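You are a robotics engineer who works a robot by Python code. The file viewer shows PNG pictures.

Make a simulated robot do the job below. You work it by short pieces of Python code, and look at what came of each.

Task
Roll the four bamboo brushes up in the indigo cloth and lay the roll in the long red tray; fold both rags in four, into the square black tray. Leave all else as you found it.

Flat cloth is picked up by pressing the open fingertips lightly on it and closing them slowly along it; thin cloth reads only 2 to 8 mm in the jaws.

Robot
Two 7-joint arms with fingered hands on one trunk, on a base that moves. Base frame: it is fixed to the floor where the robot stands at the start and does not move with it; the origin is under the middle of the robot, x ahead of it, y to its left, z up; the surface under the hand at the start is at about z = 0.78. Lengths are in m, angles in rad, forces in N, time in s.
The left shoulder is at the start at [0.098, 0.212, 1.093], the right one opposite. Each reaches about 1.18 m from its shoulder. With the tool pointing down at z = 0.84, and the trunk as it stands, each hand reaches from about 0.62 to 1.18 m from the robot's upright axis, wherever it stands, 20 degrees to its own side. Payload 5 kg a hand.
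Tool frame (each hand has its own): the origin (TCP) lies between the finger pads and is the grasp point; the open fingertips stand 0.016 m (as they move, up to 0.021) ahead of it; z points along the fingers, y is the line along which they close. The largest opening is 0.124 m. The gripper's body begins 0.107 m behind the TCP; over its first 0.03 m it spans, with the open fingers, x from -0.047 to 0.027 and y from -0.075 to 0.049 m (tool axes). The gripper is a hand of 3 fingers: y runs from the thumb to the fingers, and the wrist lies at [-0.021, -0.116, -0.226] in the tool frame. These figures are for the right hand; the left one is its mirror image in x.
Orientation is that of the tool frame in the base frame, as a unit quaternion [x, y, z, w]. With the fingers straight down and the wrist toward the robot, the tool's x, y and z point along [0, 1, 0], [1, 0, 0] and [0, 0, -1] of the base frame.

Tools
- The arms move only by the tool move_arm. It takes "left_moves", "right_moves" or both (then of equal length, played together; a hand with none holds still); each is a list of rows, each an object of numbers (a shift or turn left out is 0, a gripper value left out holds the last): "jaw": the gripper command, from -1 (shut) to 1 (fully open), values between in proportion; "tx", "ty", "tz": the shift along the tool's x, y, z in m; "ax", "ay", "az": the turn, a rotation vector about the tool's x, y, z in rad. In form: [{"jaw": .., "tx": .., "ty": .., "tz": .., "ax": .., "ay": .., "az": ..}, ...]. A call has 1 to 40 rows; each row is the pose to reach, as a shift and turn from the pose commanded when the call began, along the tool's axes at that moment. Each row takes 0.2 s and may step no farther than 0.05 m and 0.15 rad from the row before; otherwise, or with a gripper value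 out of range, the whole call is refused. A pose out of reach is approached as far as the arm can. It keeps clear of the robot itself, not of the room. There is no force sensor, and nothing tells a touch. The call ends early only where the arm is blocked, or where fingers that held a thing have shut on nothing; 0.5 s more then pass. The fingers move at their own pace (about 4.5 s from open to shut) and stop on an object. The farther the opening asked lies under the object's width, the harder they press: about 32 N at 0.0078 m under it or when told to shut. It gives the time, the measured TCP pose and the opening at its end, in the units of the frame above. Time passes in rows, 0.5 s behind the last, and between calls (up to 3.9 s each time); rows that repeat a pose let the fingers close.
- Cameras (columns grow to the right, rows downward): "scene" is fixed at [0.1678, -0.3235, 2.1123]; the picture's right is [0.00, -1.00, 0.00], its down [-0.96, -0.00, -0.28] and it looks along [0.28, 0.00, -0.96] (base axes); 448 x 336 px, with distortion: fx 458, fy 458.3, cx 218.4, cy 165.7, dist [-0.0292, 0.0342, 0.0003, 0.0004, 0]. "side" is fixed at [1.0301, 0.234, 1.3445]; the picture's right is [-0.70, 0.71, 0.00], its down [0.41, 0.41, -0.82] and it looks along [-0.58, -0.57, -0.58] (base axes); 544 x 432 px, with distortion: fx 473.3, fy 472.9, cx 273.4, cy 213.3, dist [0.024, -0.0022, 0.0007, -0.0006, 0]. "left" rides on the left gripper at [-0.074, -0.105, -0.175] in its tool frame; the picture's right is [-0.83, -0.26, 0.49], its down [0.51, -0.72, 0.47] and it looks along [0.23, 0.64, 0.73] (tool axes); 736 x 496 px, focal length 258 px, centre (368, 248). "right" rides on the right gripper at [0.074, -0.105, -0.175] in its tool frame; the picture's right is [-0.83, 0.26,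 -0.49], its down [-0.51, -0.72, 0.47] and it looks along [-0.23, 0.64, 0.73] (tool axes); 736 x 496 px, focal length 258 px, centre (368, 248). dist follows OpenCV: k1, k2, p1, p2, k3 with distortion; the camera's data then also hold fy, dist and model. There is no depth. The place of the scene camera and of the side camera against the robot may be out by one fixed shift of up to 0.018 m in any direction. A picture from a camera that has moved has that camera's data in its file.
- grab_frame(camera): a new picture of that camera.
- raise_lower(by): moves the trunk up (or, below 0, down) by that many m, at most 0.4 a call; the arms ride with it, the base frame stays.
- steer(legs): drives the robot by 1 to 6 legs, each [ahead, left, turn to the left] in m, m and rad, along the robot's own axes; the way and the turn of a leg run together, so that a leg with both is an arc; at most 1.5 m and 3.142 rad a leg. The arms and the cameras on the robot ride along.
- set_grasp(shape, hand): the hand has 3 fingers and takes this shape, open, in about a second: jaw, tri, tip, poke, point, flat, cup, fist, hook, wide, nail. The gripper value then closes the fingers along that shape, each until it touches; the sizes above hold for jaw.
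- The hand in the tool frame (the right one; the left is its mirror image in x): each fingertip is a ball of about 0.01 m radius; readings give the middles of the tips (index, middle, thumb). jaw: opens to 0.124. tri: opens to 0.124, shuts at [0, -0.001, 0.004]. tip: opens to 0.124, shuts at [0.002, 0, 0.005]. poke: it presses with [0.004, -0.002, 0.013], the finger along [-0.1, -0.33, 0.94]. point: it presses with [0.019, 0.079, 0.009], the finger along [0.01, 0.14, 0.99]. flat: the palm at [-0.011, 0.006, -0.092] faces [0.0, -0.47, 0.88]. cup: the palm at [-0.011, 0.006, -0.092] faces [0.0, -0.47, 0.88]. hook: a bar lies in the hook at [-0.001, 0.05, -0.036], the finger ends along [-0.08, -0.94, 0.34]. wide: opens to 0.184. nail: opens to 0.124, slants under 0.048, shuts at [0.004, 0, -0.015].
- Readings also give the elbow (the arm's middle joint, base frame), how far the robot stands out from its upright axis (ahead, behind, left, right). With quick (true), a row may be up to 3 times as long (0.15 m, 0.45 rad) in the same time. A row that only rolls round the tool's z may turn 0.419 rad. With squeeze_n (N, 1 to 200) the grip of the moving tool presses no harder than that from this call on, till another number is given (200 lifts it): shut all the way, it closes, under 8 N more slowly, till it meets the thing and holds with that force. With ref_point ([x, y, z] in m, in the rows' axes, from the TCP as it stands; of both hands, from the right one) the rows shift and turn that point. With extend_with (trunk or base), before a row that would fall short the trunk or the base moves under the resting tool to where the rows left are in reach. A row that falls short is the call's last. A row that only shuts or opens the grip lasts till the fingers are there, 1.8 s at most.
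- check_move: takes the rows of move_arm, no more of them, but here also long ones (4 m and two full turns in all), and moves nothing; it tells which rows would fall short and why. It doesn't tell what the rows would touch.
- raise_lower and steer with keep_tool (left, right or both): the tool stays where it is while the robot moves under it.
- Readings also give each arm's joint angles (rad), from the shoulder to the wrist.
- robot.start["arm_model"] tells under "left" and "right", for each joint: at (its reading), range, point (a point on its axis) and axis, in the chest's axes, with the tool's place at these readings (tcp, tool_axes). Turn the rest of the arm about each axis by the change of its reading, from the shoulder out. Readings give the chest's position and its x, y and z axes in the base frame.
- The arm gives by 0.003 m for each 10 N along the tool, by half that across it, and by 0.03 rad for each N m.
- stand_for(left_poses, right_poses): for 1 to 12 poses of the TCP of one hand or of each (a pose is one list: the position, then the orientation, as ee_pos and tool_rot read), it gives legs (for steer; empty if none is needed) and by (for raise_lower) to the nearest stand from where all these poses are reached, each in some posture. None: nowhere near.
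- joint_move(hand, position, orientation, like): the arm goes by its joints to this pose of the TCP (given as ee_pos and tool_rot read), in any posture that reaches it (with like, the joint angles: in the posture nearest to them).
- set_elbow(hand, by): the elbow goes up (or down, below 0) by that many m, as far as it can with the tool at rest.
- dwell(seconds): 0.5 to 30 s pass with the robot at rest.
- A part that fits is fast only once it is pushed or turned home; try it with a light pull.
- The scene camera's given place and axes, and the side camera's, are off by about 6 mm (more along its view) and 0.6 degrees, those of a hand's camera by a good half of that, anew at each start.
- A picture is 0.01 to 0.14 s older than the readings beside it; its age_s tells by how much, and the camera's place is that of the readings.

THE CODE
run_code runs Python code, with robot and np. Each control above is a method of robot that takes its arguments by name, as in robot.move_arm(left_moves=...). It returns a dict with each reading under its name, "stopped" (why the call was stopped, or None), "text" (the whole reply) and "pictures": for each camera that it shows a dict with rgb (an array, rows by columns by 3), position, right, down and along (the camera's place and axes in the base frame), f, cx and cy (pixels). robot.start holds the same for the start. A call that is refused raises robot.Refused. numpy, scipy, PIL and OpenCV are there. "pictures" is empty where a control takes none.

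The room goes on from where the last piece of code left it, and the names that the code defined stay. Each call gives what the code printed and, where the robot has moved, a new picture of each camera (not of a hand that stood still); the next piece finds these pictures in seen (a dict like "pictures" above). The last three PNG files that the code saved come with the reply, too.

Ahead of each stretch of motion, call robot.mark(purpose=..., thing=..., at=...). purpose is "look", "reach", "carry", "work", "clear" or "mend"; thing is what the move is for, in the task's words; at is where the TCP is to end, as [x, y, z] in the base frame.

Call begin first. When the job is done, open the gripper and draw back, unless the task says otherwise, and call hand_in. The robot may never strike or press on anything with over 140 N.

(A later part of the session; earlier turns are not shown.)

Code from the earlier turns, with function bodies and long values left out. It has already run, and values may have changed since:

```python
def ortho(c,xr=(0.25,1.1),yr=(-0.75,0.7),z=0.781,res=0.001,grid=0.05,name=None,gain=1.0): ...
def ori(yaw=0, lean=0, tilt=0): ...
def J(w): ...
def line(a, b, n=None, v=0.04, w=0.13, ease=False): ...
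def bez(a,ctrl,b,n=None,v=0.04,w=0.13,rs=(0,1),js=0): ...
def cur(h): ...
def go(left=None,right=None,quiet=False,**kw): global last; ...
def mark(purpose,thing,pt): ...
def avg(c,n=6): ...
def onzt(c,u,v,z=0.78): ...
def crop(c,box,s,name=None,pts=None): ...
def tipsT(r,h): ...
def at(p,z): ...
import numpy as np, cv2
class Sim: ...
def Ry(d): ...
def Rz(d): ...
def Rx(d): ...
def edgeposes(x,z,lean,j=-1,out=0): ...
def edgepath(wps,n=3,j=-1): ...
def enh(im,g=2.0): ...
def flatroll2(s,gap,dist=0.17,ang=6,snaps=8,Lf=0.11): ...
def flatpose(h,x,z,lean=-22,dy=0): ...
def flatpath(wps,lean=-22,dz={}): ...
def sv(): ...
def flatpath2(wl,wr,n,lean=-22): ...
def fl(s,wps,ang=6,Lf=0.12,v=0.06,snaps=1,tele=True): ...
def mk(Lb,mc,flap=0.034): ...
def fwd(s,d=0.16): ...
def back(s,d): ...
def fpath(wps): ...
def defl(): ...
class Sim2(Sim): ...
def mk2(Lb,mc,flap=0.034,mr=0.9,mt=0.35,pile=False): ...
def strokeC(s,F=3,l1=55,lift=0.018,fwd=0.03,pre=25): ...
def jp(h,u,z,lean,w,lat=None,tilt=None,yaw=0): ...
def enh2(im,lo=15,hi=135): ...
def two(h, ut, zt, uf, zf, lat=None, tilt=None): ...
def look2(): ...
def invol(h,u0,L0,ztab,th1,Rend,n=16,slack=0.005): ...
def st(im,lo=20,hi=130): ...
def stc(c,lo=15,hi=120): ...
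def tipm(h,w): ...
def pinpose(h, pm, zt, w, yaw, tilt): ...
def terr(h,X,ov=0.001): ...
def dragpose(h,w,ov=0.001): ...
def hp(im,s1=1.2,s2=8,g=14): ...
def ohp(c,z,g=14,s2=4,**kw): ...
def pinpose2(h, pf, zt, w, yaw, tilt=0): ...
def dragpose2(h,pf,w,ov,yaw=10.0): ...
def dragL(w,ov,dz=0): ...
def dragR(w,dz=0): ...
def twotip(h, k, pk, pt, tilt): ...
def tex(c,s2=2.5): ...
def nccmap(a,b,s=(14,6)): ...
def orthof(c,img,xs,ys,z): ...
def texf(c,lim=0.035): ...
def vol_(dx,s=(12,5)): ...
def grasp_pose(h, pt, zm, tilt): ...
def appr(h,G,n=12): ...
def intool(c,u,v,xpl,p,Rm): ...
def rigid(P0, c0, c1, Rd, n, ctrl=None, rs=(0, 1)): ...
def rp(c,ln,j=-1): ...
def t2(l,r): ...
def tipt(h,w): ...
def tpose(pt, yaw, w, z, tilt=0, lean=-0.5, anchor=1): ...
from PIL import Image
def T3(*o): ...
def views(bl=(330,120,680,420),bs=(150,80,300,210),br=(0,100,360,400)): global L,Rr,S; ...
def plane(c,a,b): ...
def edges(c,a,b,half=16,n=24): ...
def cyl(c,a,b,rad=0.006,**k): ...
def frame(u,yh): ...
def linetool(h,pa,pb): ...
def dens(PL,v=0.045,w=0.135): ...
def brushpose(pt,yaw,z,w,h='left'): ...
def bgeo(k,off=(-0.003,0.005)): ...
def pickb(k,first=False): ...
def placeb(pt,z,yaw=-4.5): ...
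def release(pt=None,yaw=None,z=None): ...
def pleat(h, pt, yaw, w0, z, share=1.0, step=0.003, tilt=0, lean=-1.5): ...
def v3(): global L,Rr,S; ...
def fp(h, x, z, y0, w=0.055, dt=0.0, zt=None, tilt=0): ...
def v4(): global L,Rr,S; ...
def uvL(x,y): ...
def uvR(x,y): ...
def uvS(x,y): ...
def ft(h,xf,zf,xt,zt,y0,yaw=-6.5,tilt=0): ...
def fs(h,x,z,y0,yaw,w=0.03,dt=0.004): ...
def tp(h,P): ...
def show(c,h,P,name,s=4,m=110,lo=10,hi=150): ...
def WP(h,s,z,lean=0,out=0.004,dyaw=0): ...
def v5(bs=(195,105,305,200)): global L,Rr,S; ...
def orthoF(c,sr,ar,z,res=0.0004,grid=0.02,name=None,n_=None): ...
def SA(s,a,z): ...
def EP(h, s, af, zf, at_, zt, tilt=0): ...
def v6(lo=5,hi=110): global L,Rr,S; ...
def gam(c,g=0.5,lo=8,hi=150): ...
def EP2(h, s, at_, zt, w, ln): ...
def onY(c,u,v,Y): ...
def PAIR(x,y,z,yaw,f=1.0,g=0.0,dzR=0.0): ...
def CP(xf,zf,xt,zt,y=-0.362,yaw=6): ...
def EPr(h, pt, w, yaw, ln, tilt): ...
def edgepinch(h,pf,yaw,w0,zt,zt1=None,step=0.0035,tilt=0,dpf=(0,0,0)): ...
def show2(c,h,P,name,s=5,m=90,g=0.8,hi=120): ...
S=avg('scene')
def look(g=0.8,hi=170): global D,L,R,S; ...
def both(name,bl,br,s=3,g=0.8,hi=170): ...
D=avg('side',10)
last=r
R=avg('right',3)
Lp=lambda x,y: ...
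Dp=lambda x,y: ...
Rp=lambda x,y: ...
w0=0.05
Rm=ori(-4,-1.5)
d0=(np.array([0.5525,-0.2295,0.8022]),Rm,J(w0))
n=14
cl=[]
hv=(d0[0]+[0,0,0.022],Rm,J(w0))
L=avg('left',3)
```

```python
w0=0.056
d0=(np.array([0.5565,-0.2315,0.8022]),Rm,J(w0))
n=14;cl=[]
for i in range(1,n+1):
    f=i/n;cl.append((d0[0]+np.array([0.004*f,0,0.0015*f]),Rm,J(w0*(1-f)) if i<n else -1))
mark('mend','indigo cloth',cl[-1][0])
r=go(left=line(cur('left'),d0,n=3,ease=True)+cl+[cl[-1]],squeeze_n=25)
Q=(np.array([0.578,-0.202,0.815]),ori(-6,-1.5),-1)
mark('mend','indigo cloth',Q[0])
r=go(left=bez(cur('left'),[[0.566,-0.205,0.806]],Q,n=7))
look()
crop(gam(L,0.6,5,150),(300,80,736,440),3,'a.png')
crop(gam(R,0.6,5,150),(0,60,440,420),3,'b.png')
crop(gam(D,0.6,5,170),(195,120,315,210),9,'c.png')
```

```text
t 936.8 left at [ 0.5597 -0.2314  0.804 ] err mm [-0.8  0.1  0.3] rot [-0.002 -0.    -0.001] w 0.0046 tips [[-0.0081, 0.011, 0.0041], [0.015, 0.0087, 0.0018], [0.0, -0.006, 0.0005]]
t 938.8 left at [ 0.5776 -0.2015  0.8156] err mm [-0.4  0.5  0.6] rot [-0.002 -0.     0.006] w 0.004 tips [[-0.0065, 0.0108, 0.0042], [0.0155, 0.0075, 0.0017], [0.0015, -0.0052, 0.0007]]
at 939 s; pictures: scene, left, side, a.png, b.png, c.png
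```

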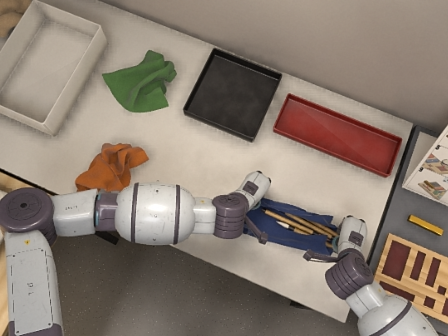

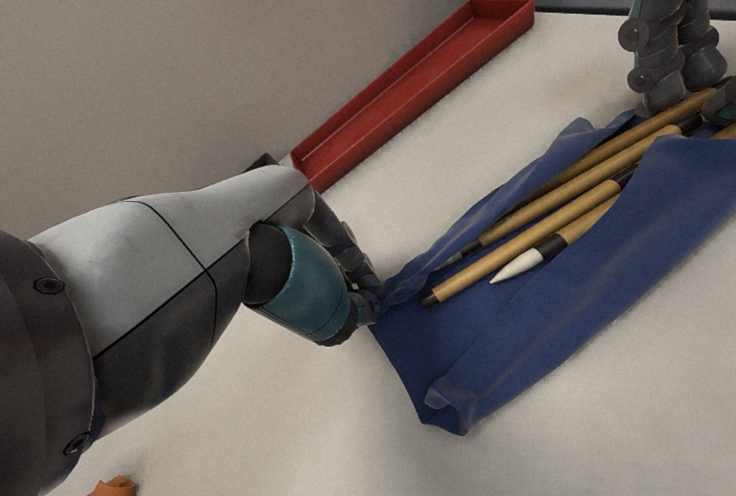

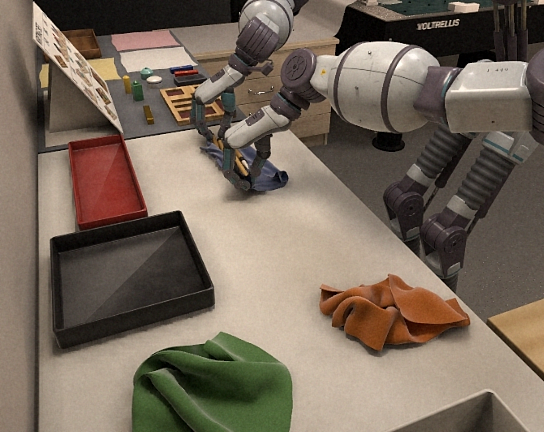

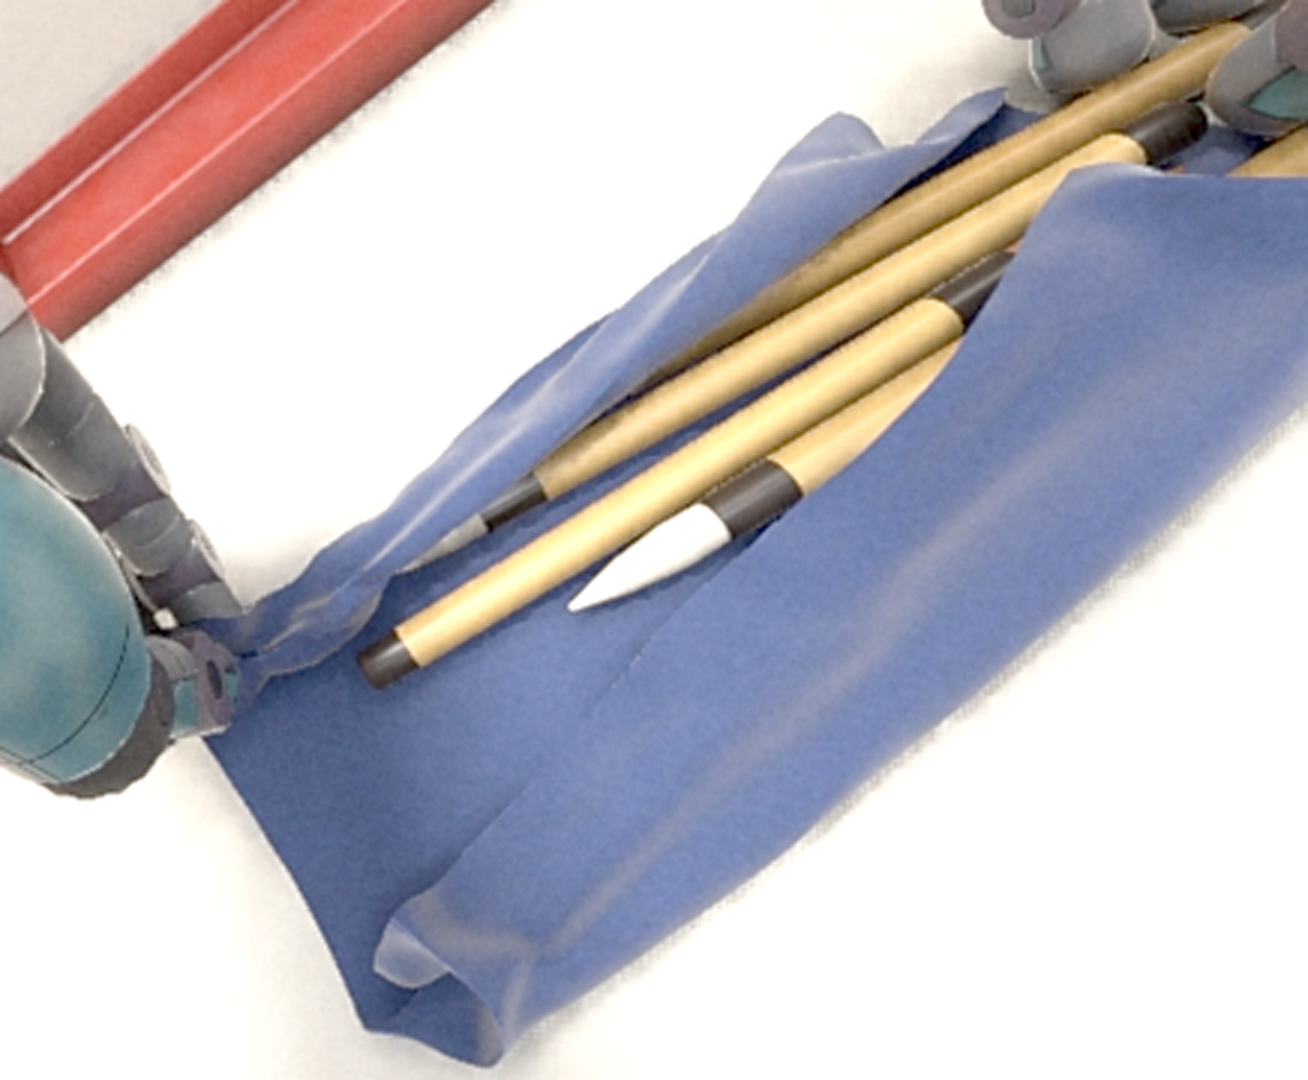

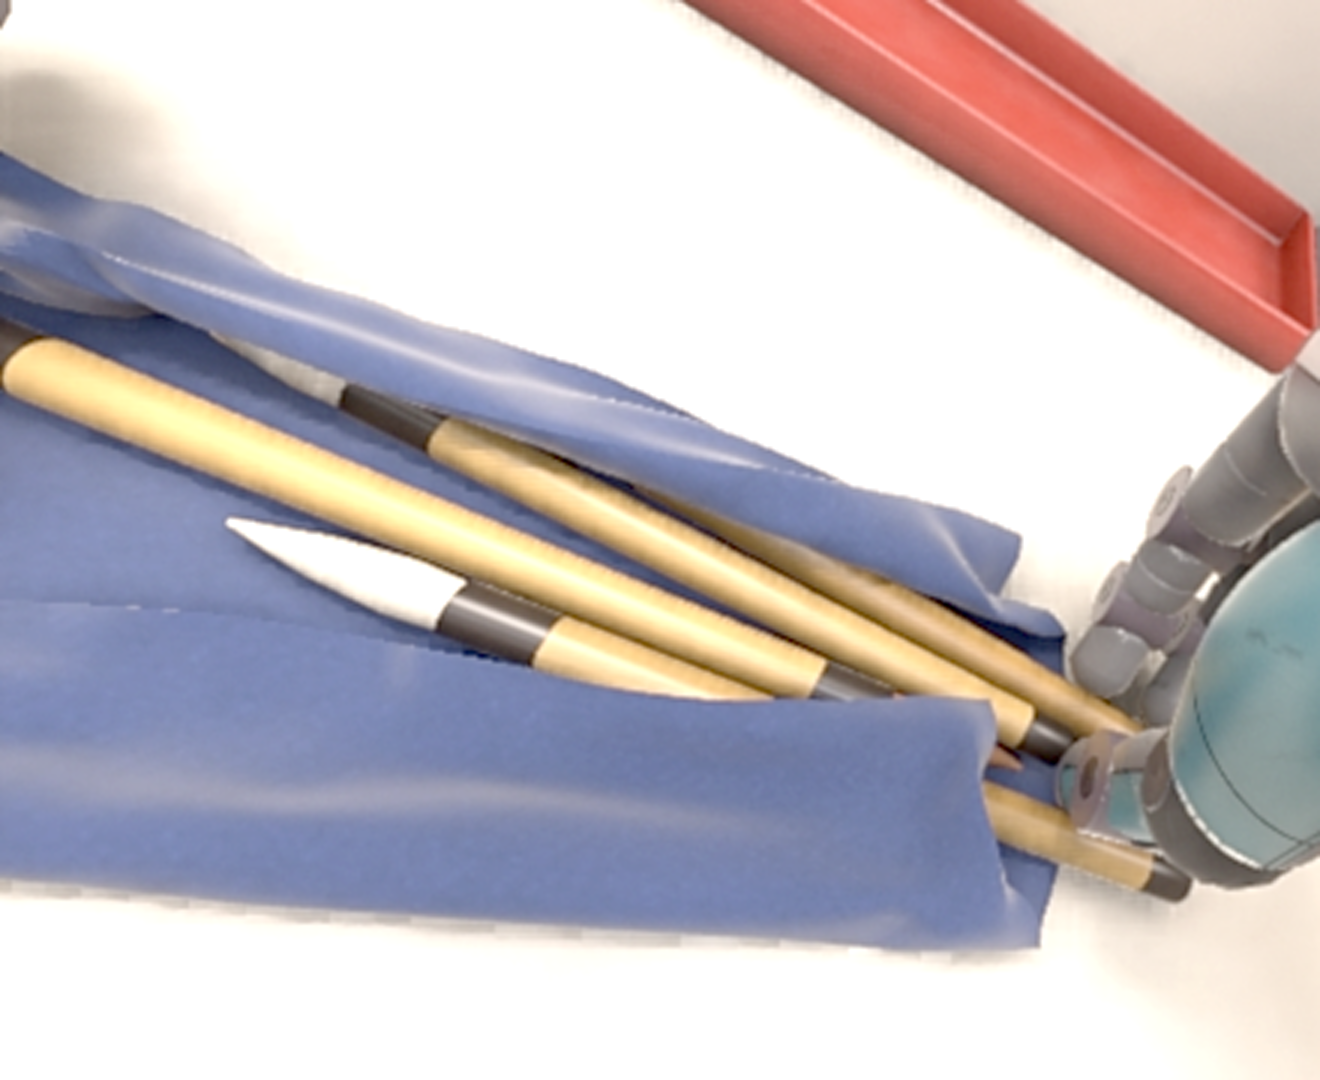

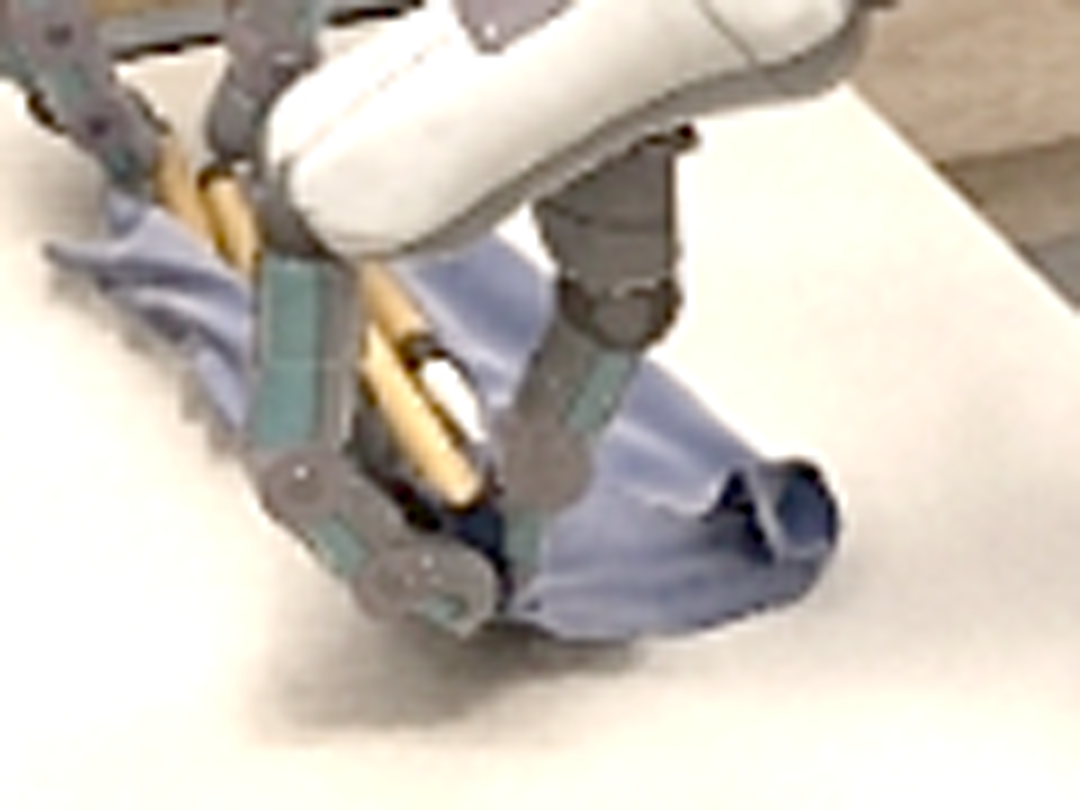

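```python
a=ortho(gam(L,0.6,5,150),(0.45,0.63),(-0.54,-0.17),0.7935,0.0003,0.02)
b=ortho(gam(R,0.6,5,150),(0.45,0.63),(-0.54,-0.17),0.791,0.0003,0.02)
Image.fromarray(np.vstack([a,b])).save('a.png')
print(tp('right',cur('right')), tipsT(last,'left'))
ortho(gam(S,0.6,5,200),(0.42,0.68),(-0.55,-0.17),0.79,0.00035,name='b.png');
```

```text
[[ 0.5841 -0.4675  0.7962]
 [ 0.5815 -0.4926  0.7962]
 [ 0.5507 -0.4724  0.7964]] [[ 0.5879 -0.2091  0.8117]
 [ 0.5867 -0.1868  0.8141]
 [ 0.5726 -0.1995  0.8148]]
at 939 s; pictures: a.png, b.png
```

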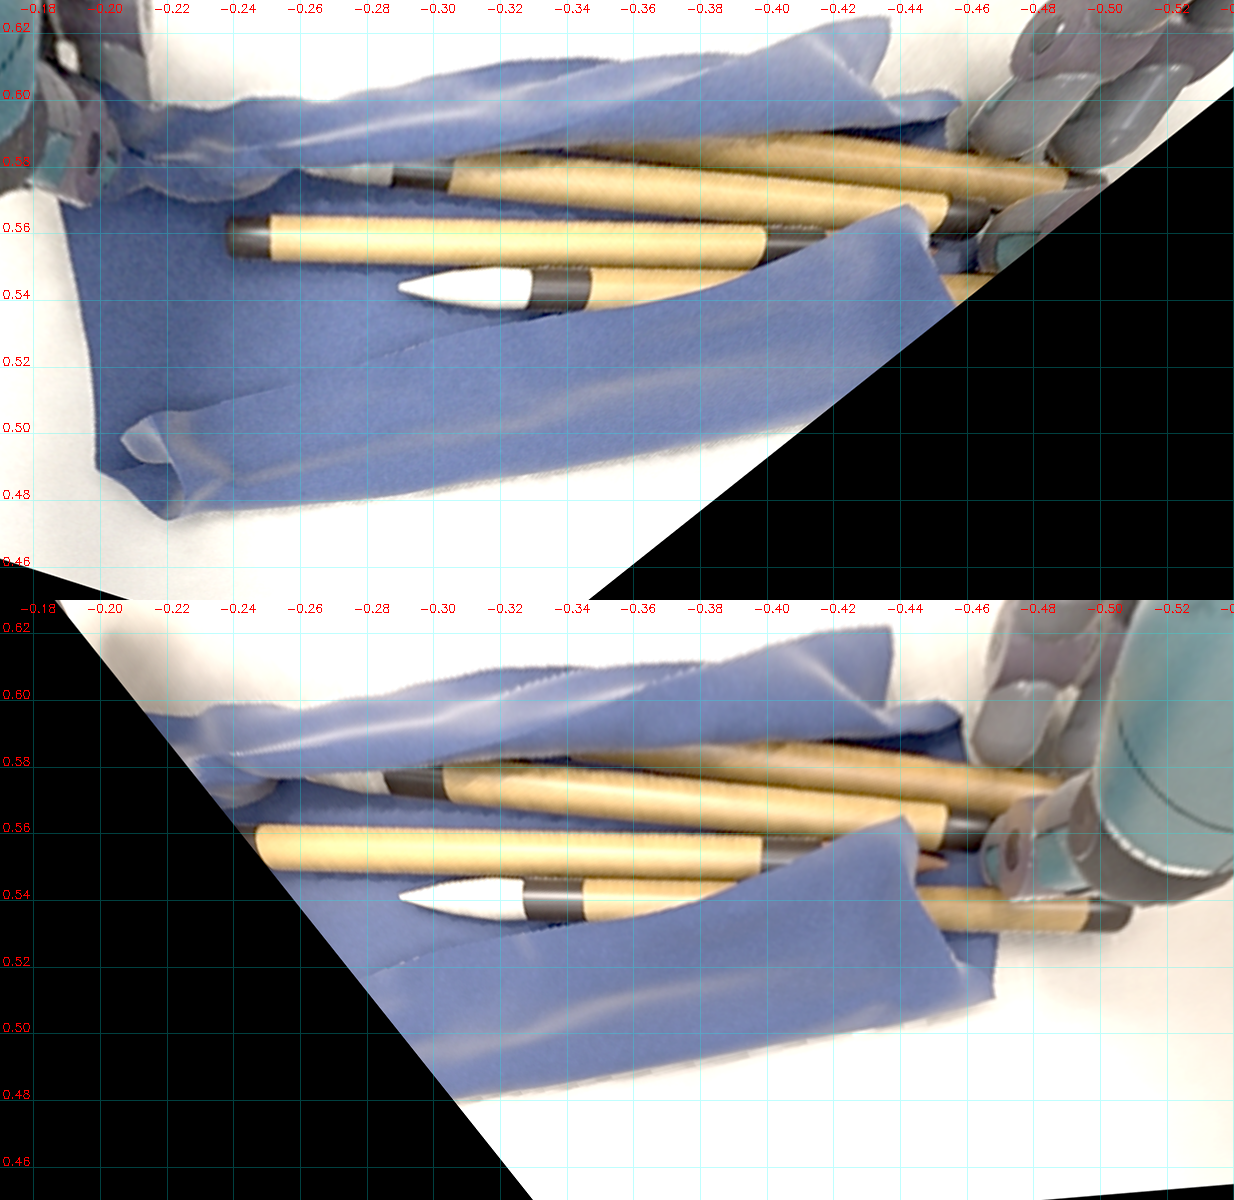

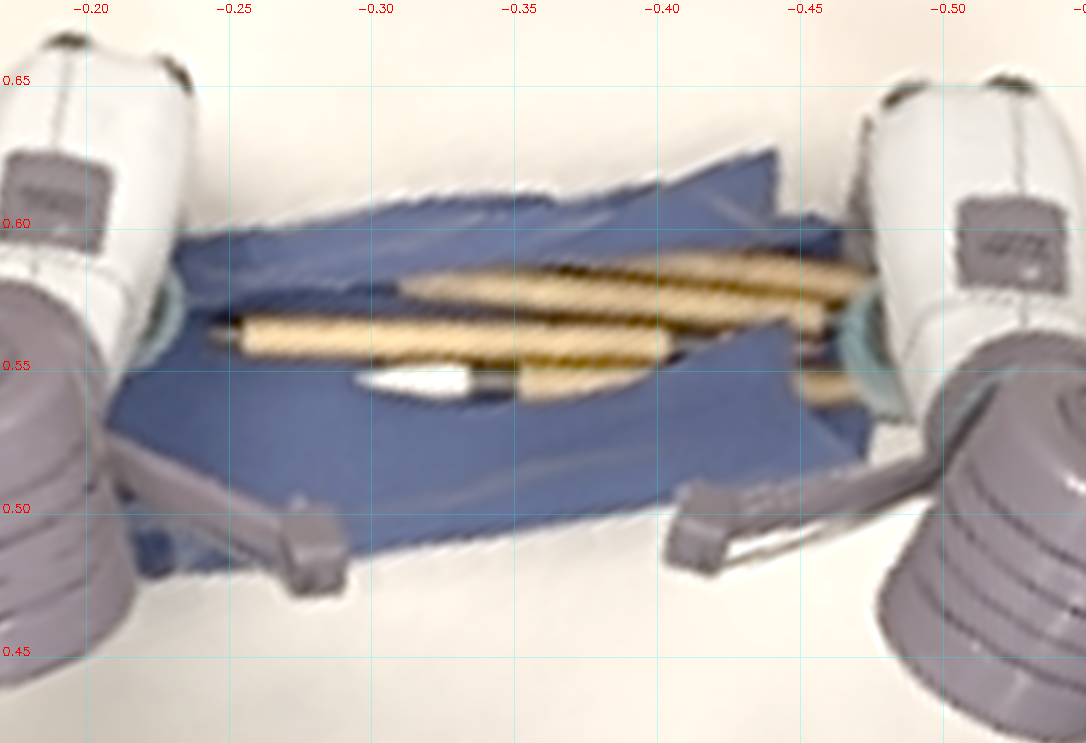

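```python
def TI(h,thumb,idx,z,lean=-1.5):
    # pose with thumb and index tip centres over the given xy points
    thumb=np.array(thumb,float);idx=np.array(idx,float);d=idx-thumb;s=np.linalg.norm(d)
    sep=np.sqrt(s*s-0.009**2);w=sep-0.0205;sg=1 if h=='right' else -1
    yaw=np.degrees(np.arctan2(d[1],d[0]))-sg*np.degrees(np.arctan2(0.009,sep))
    return EPr(h,at(thumb,z),w,yaw,lean,0)
P0=TI('right',(0.536,-0.526),(0.573,-0.519),0.7955);P1=TI('right',(0.540,-0.505),(0.577,-0.499),0.7958)
P2=TI('right',(0.555,-0.451),(0.585,-0.448),0.7962)
for P in(P0,P1,P2): print(P[0],tp('right',P).round(4).tolist())
p,Rm_,_=cur('right');o=(p+[0,0,0.002],Rm_,J(0.021))
mark('mend','bamboo brushes',P2[0])
plr=[o]+bez(o,[p+[0,-0.002,0.026],P0[0]+[0,-0.008,0.034],P0[0]+[0,-0.003,0.012]],P0,n=9)
LQ=(cur('left')[0]+[0.014,0,0.002],cur('left')[1],-1)
r=go(right=plr,left=line(cur('left'),LQ,n=8,ease=True))
look()
b=ortho(gam(R,0.6,5,150),(0.48,0.64),(-0.55,-0.27),0.791,0.00025,0.01,name='a.png')
crop(gam(R,0.6,5,150),(150,170,440,400),4,'b.png',tipsT(r,'right'));
```

```text
[ 0.5549 -0.527   0.8   ] [[0.573, -0.519, 0.7954], [0.5721, -0.5443, 0.7954], [0.536, -0.526, 0.7955]]
[ 0.5588 -0.5065  0.8003] [[0.577, -0.499, 0.7957], [0.5754, -0.5243, 0.7957], [0.54, -0.505, 0.7958]]
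[ 0.5697 -0.454   0.8006] [[0.585, -0.448, 0.7959], [0.5804, -0.4729, 0.796], [0.555, -0.451, 0.7962]]
t 941.3 left at [ 0.5916 -0.2016  0.8168] err mm [-0.4  0.4 -0.2] rot [-0.002 -0.    -0.003] w 0.004 tips [[-0.0065, 0.0108, 0.0042], [0.0155, 0.0075, 0.0017], [0.0015, -0.0052, 0.0007]]
t 941.3 right at [ 0.5551 -0.5273  0.7998] err mm [ 0.2 -0.3 -0.2] rot [ 0.     0.    -0.002] w 0.0169 tips [[0.0084, 0.0177, 0.0047], [-0.0147, 0.018, 0.0046], [0.0011, -0.0191, 0.0042]]
at 941 s; pictures: scene, right, left, side, a.png, b.png
```

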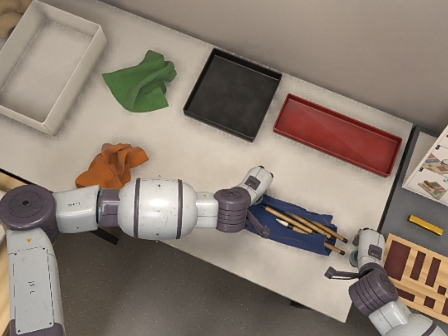

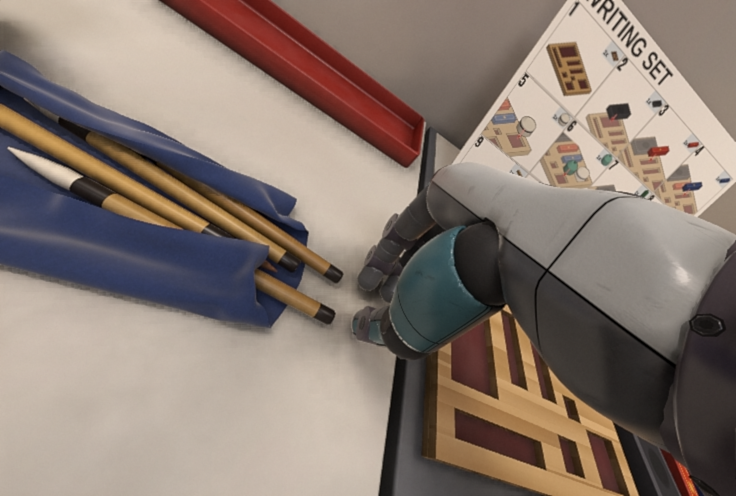

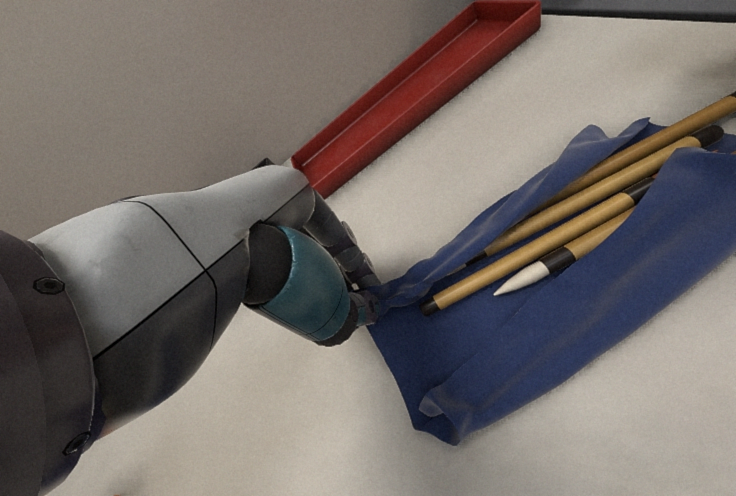

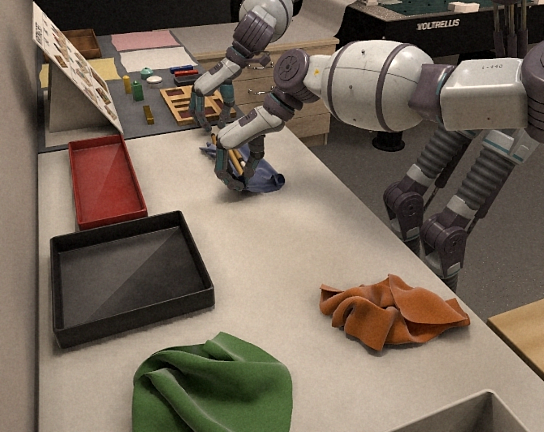

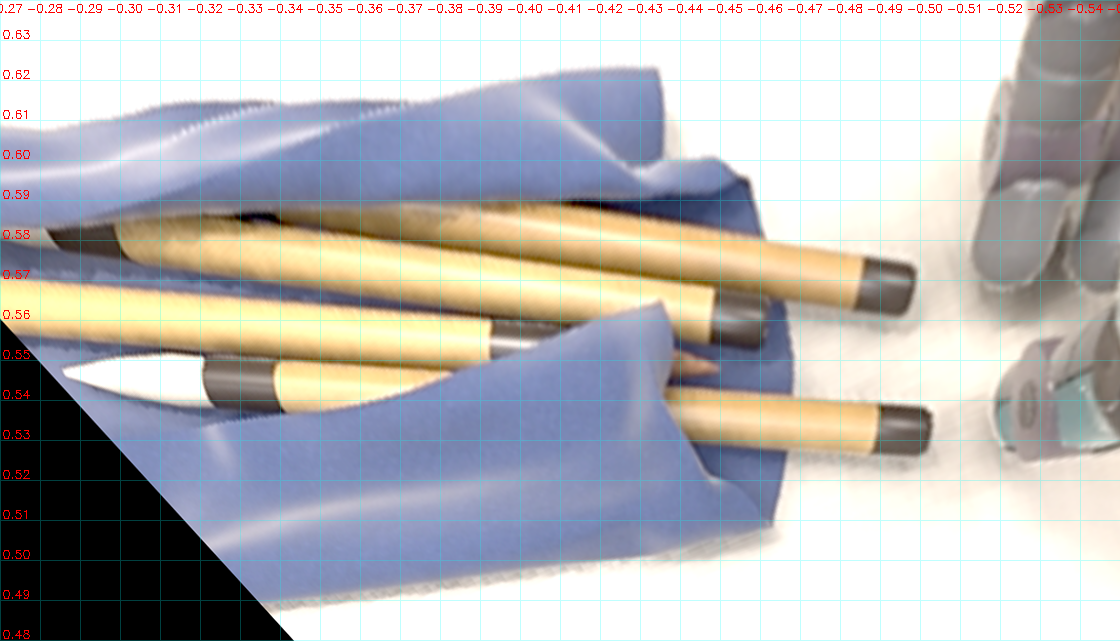

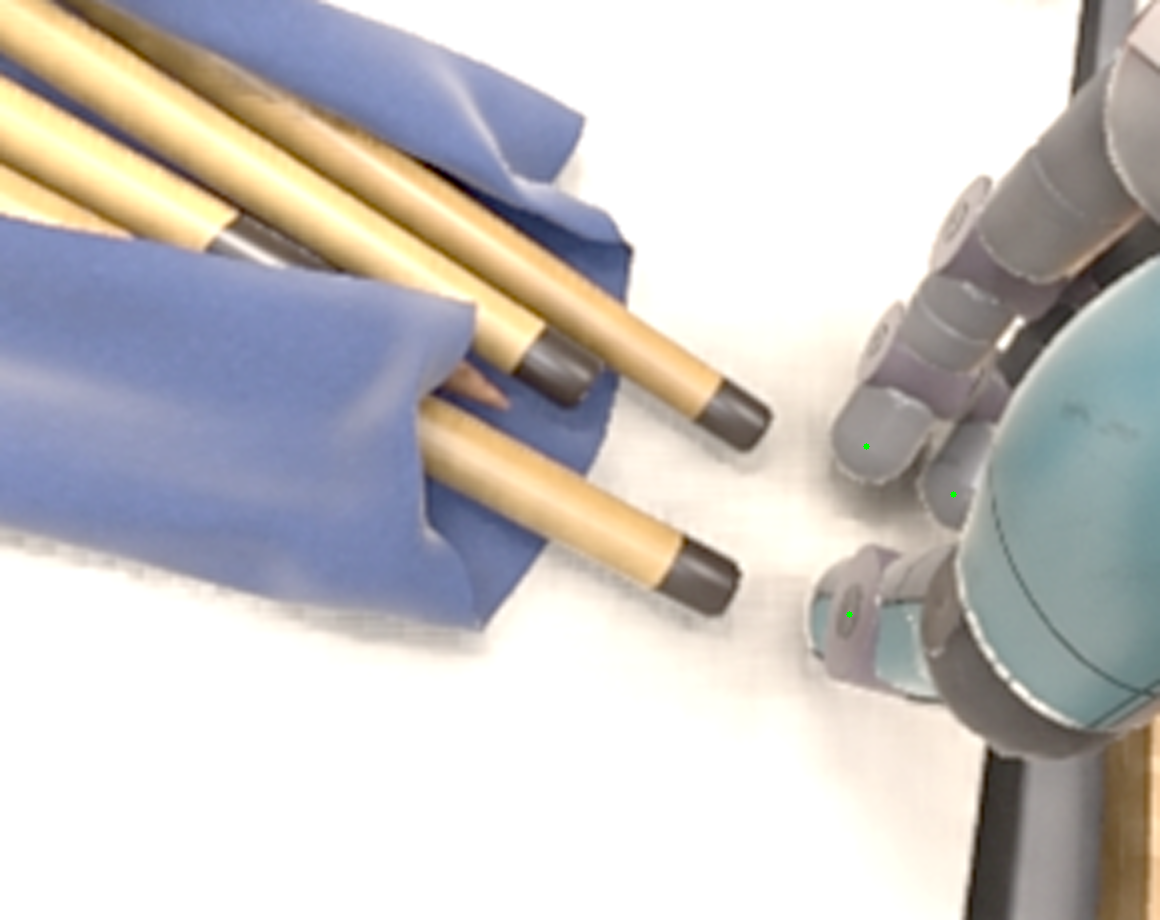

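```python
Pa=TI('right',(0.5312,-0.514),(0.566,-0.510),0.7945);Pb=TI('right',(0.549,-0.478),(0.581,-0.475),0.7955)
mark('mend','bamboo brushes',Pb[0])
r=go(right=line(cur('right'),Pa,n=2)+line(Pa,Pb,n=8))
look()
a=ortho(gam(L,0.6,5,150),(0.47,0.64),(-0.52,-0.17),0.7935,0.0003,0.02)
b=ortho(gam(R,0.6,5,150),(0.47,0.64),(-0.52,-0.17),0.791,0.0003,0.02)
Image.fromarray(np.vstack([a,b])).save('a.png')
```

```text
t 943.7 right at [ 0.5651 -0.4808  0.7991] err mm [ 0.3  0.2 -0.8] rot [-0.002  0.001  0.   ] w 0.0097 tips [[0.008, 0.0149, 0.005], [-0.0151, 0.0149, 0.0043], [0.0002, -0.0151, 0.0029]]
at 944 s; pictures: scene, right, side, a.png
```

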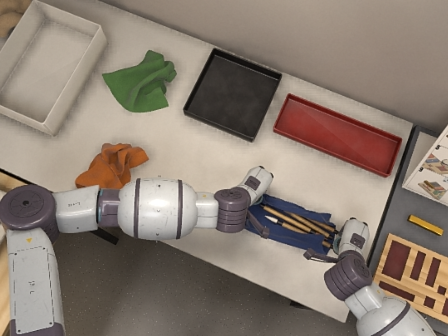

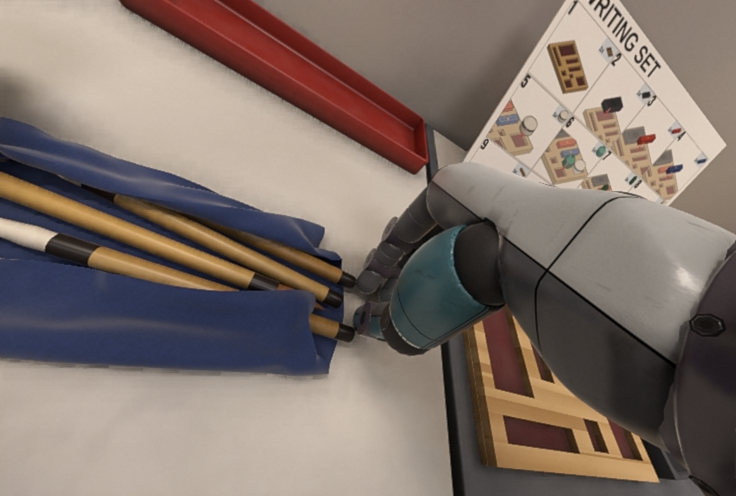

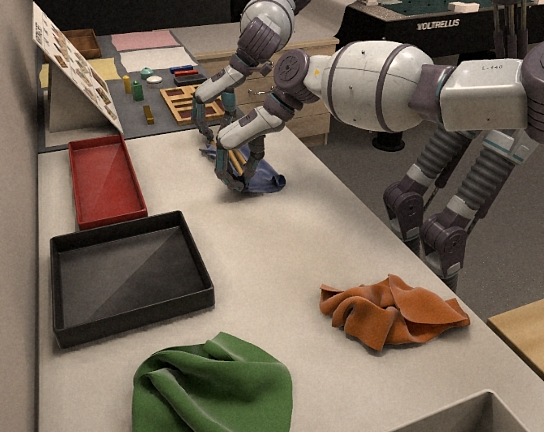

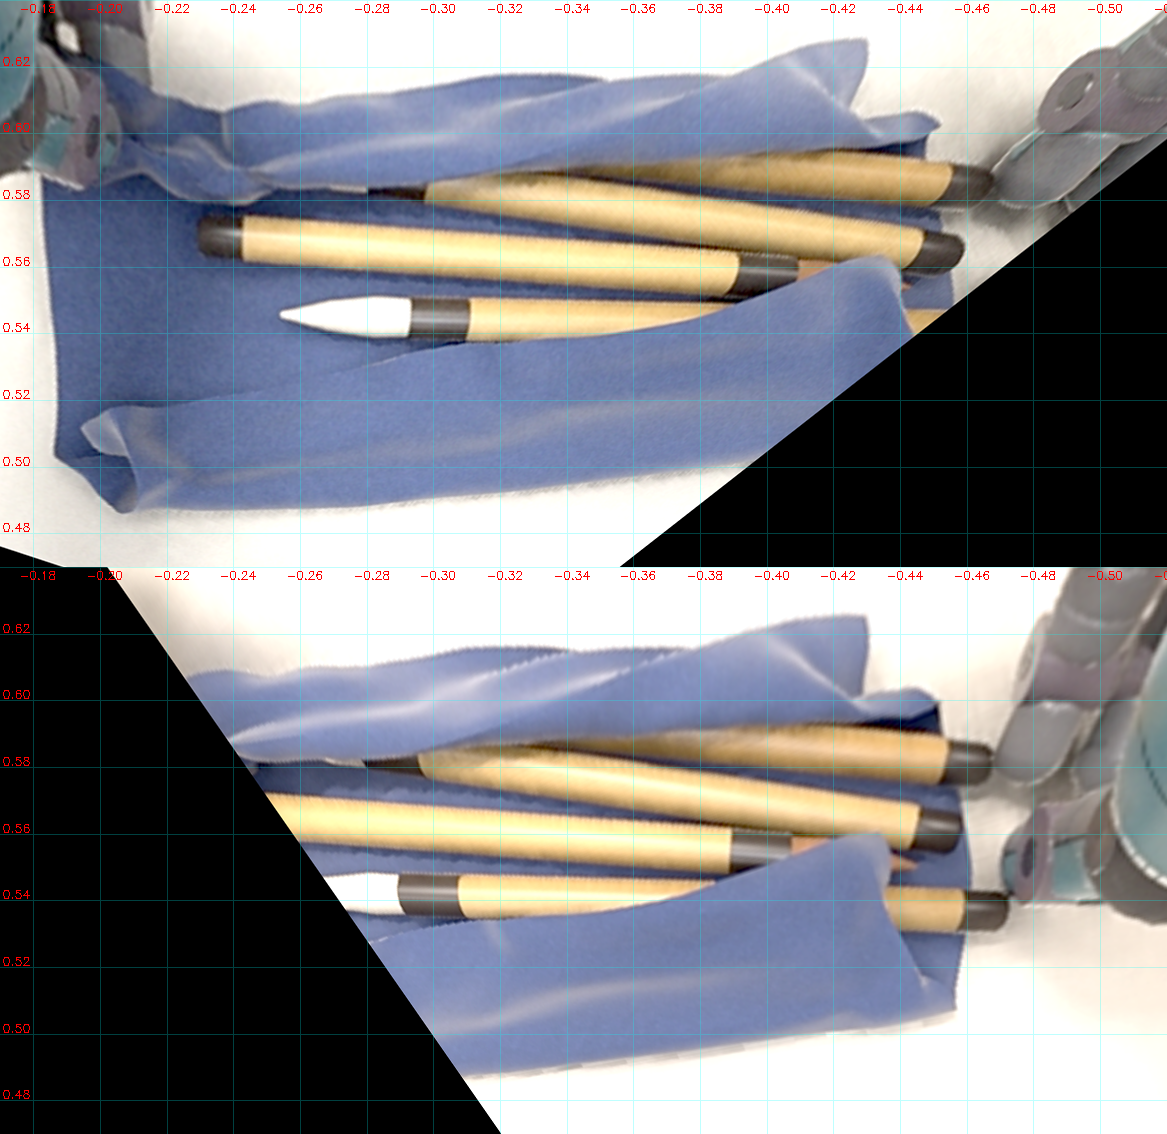

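```python
Pc=TI('right',(0.5375,-0.484),(0.581,-0.480),0.7955);Pd=TI('right',(0.539,-0.437),(0.584,-0.436),0.7965)
mark('mend','bamboo brushes',Pd[0])
r=go(right=line(cur('right'),Pc,n=2)+[Pc]+line(Pc,Pd,n=10))
look()
a=ortho(gam(L,0.6,5,150),(0.47,0.64),(-0.52,-0.16),0.7935,0.0003,0.02)
b=ortho(gam(R,0.6,5,150),(0.47,0.64),(-0.52,-0.16),0.791,0.0003,0.02)
Image.fromarray(np.vstack([a,b])).save('a.png')
```

```text
t 946.8 right at [ 0.5612 -0.4414  0.8011] err mm [-0.1 -0.3  0.1] rot [-0.001 -0.001  0.   ] w 0.0231 tips [[0.0081, 0.0216, 0.0052], [-0.0149, 0.0212, 0.0052], [-0.0004, -0.0219, 0.0033]]
at 947 s; pictures: scene, right, side, a.png
```

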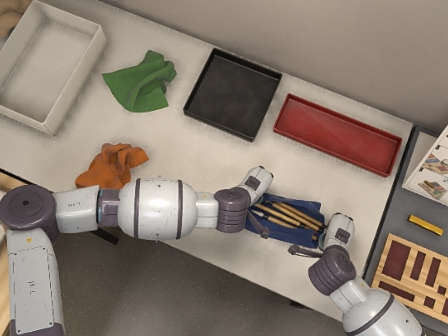

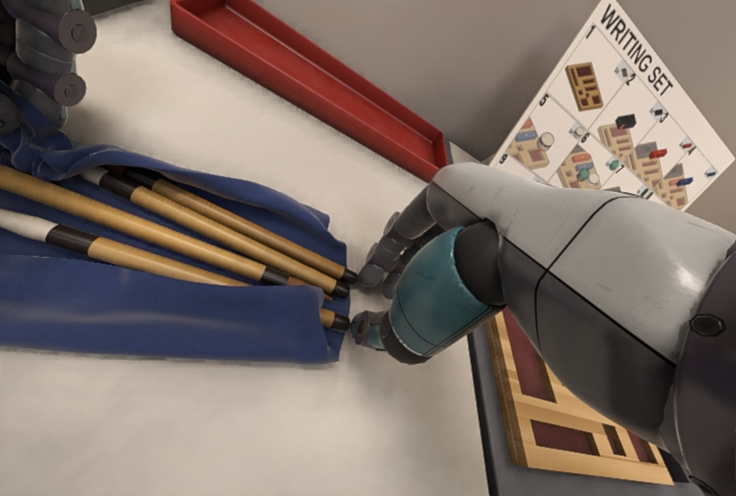

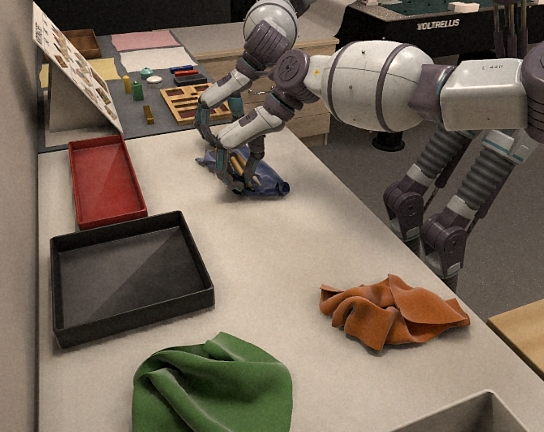

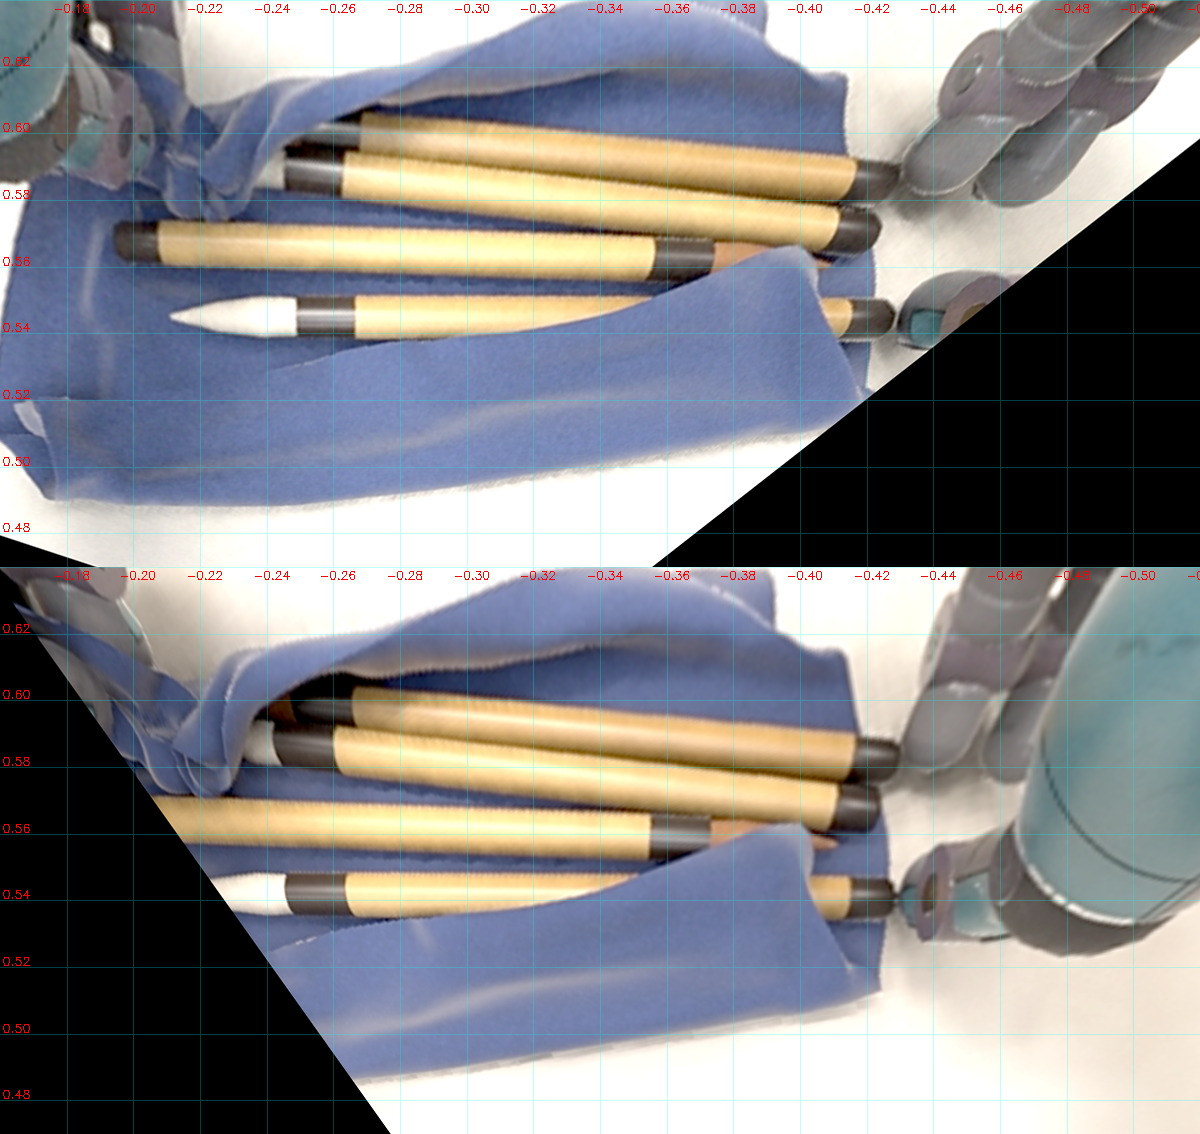

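```python
LQ=(np.array([0.622,-0.170,0.816]),ori(-8,-1.5),-1)
mark('mend','indigo cloth',LQ[0])
r=go(left=line(cur('left'),LQ,n=7,ease=True))
look()
a=ortho(gam(L,0.6,5,150),(0.48,0.66),(-0.48,-0.12),0.7935,0.0003,0.02)
b=ortho(gam(R,0.6,5,150),(0.48,0.66),(-0.48,-0.12),0.791,0.0003,0.02)
Image.fromarray(np.vstack([a,b])).save('a.png')
```

```text
t 948.5 left at [ 0.6215 -0.1694  0.8165] err mm [-0.5  0.6  0.5] rot [-0.     0.001  0.006] w 0.004 tips [[-0.0065, 0.0108, 0.0042], [0.0155, 0.0075, 0.0017], [0.0015, -0.0052, 0.0007]]
at 949 s; pictures: scene, left, side, a.png
```

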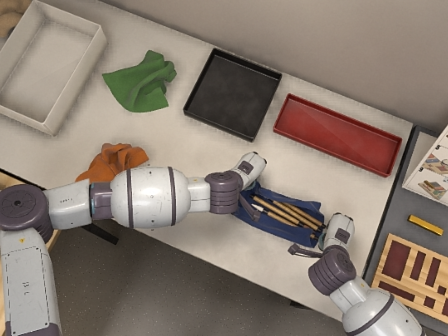

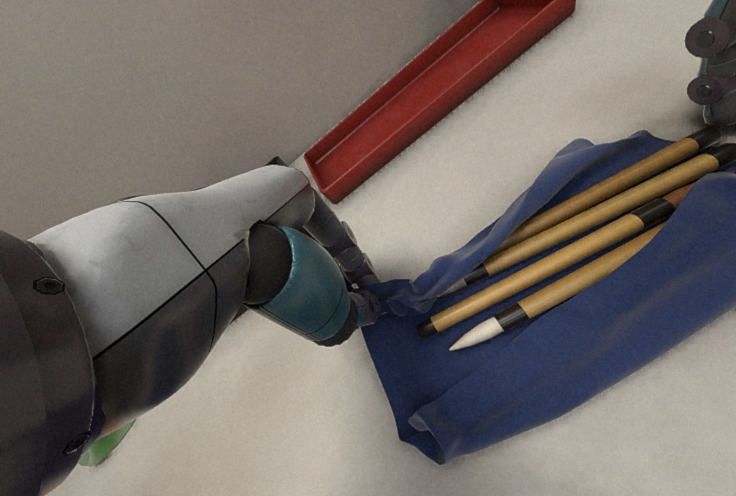

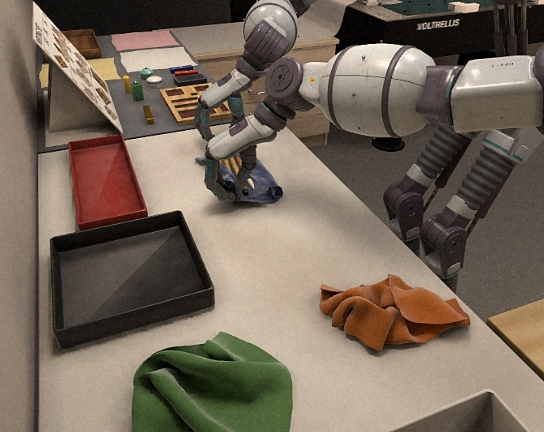

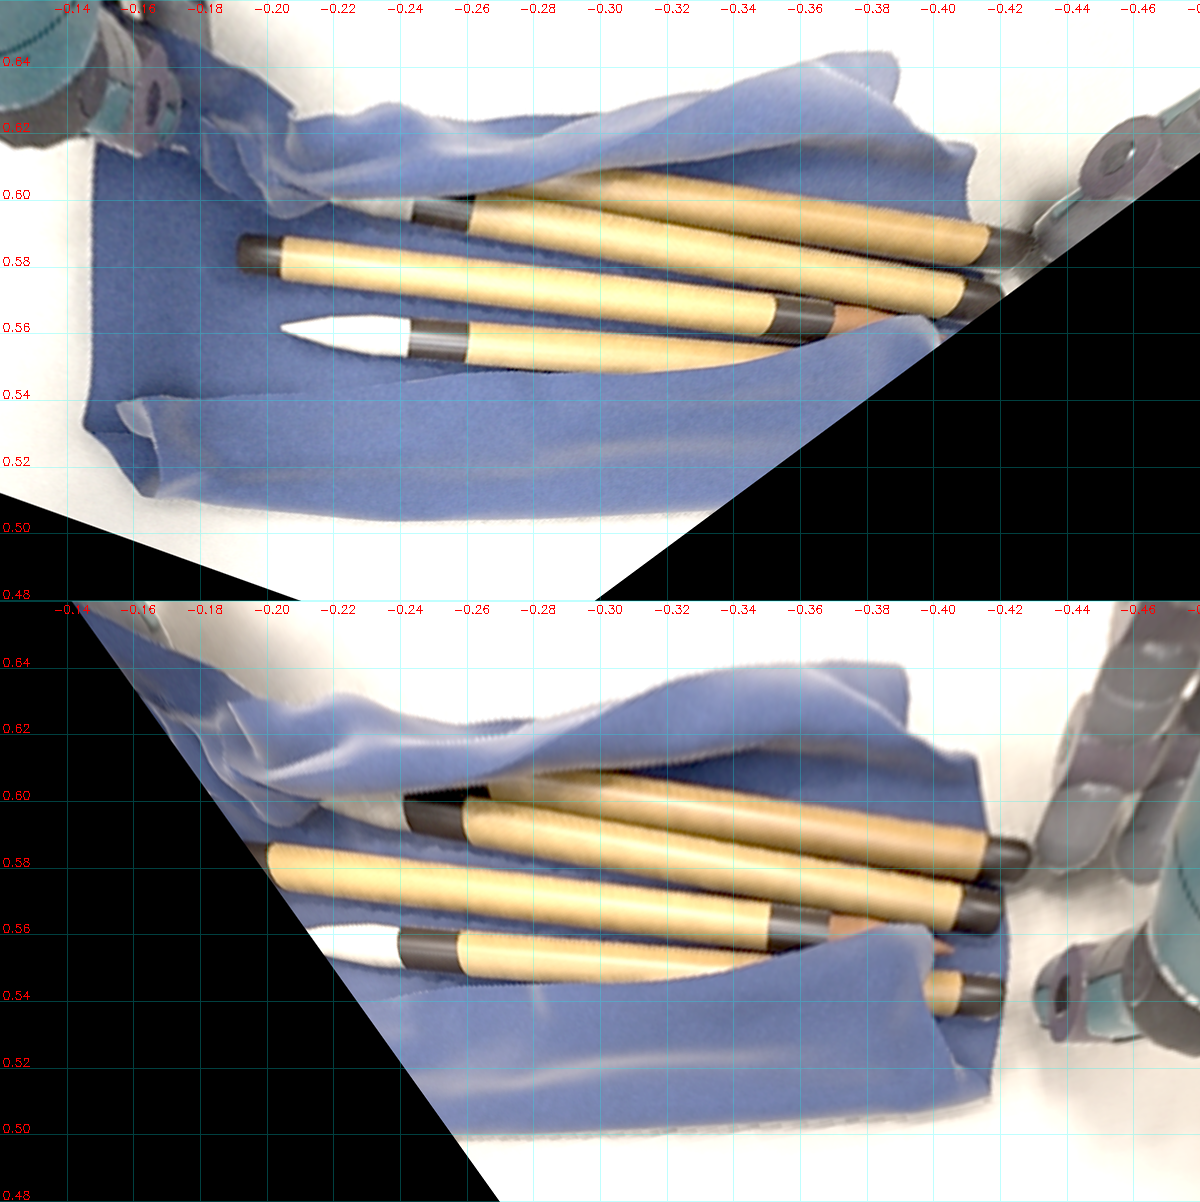

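```python
crop(gam(L,0.5,3,110),(360,220,540,350),7,'a.png')
crop(gam(R,0.55,5,130),(0,50,180,200),7,'b.png')
crop(gam(avg('side',8),0.55,5,150),(185,140,295,215),10,'c.png')
```

```text
at 949 s; pictures: a.png, b.png, c.png
```

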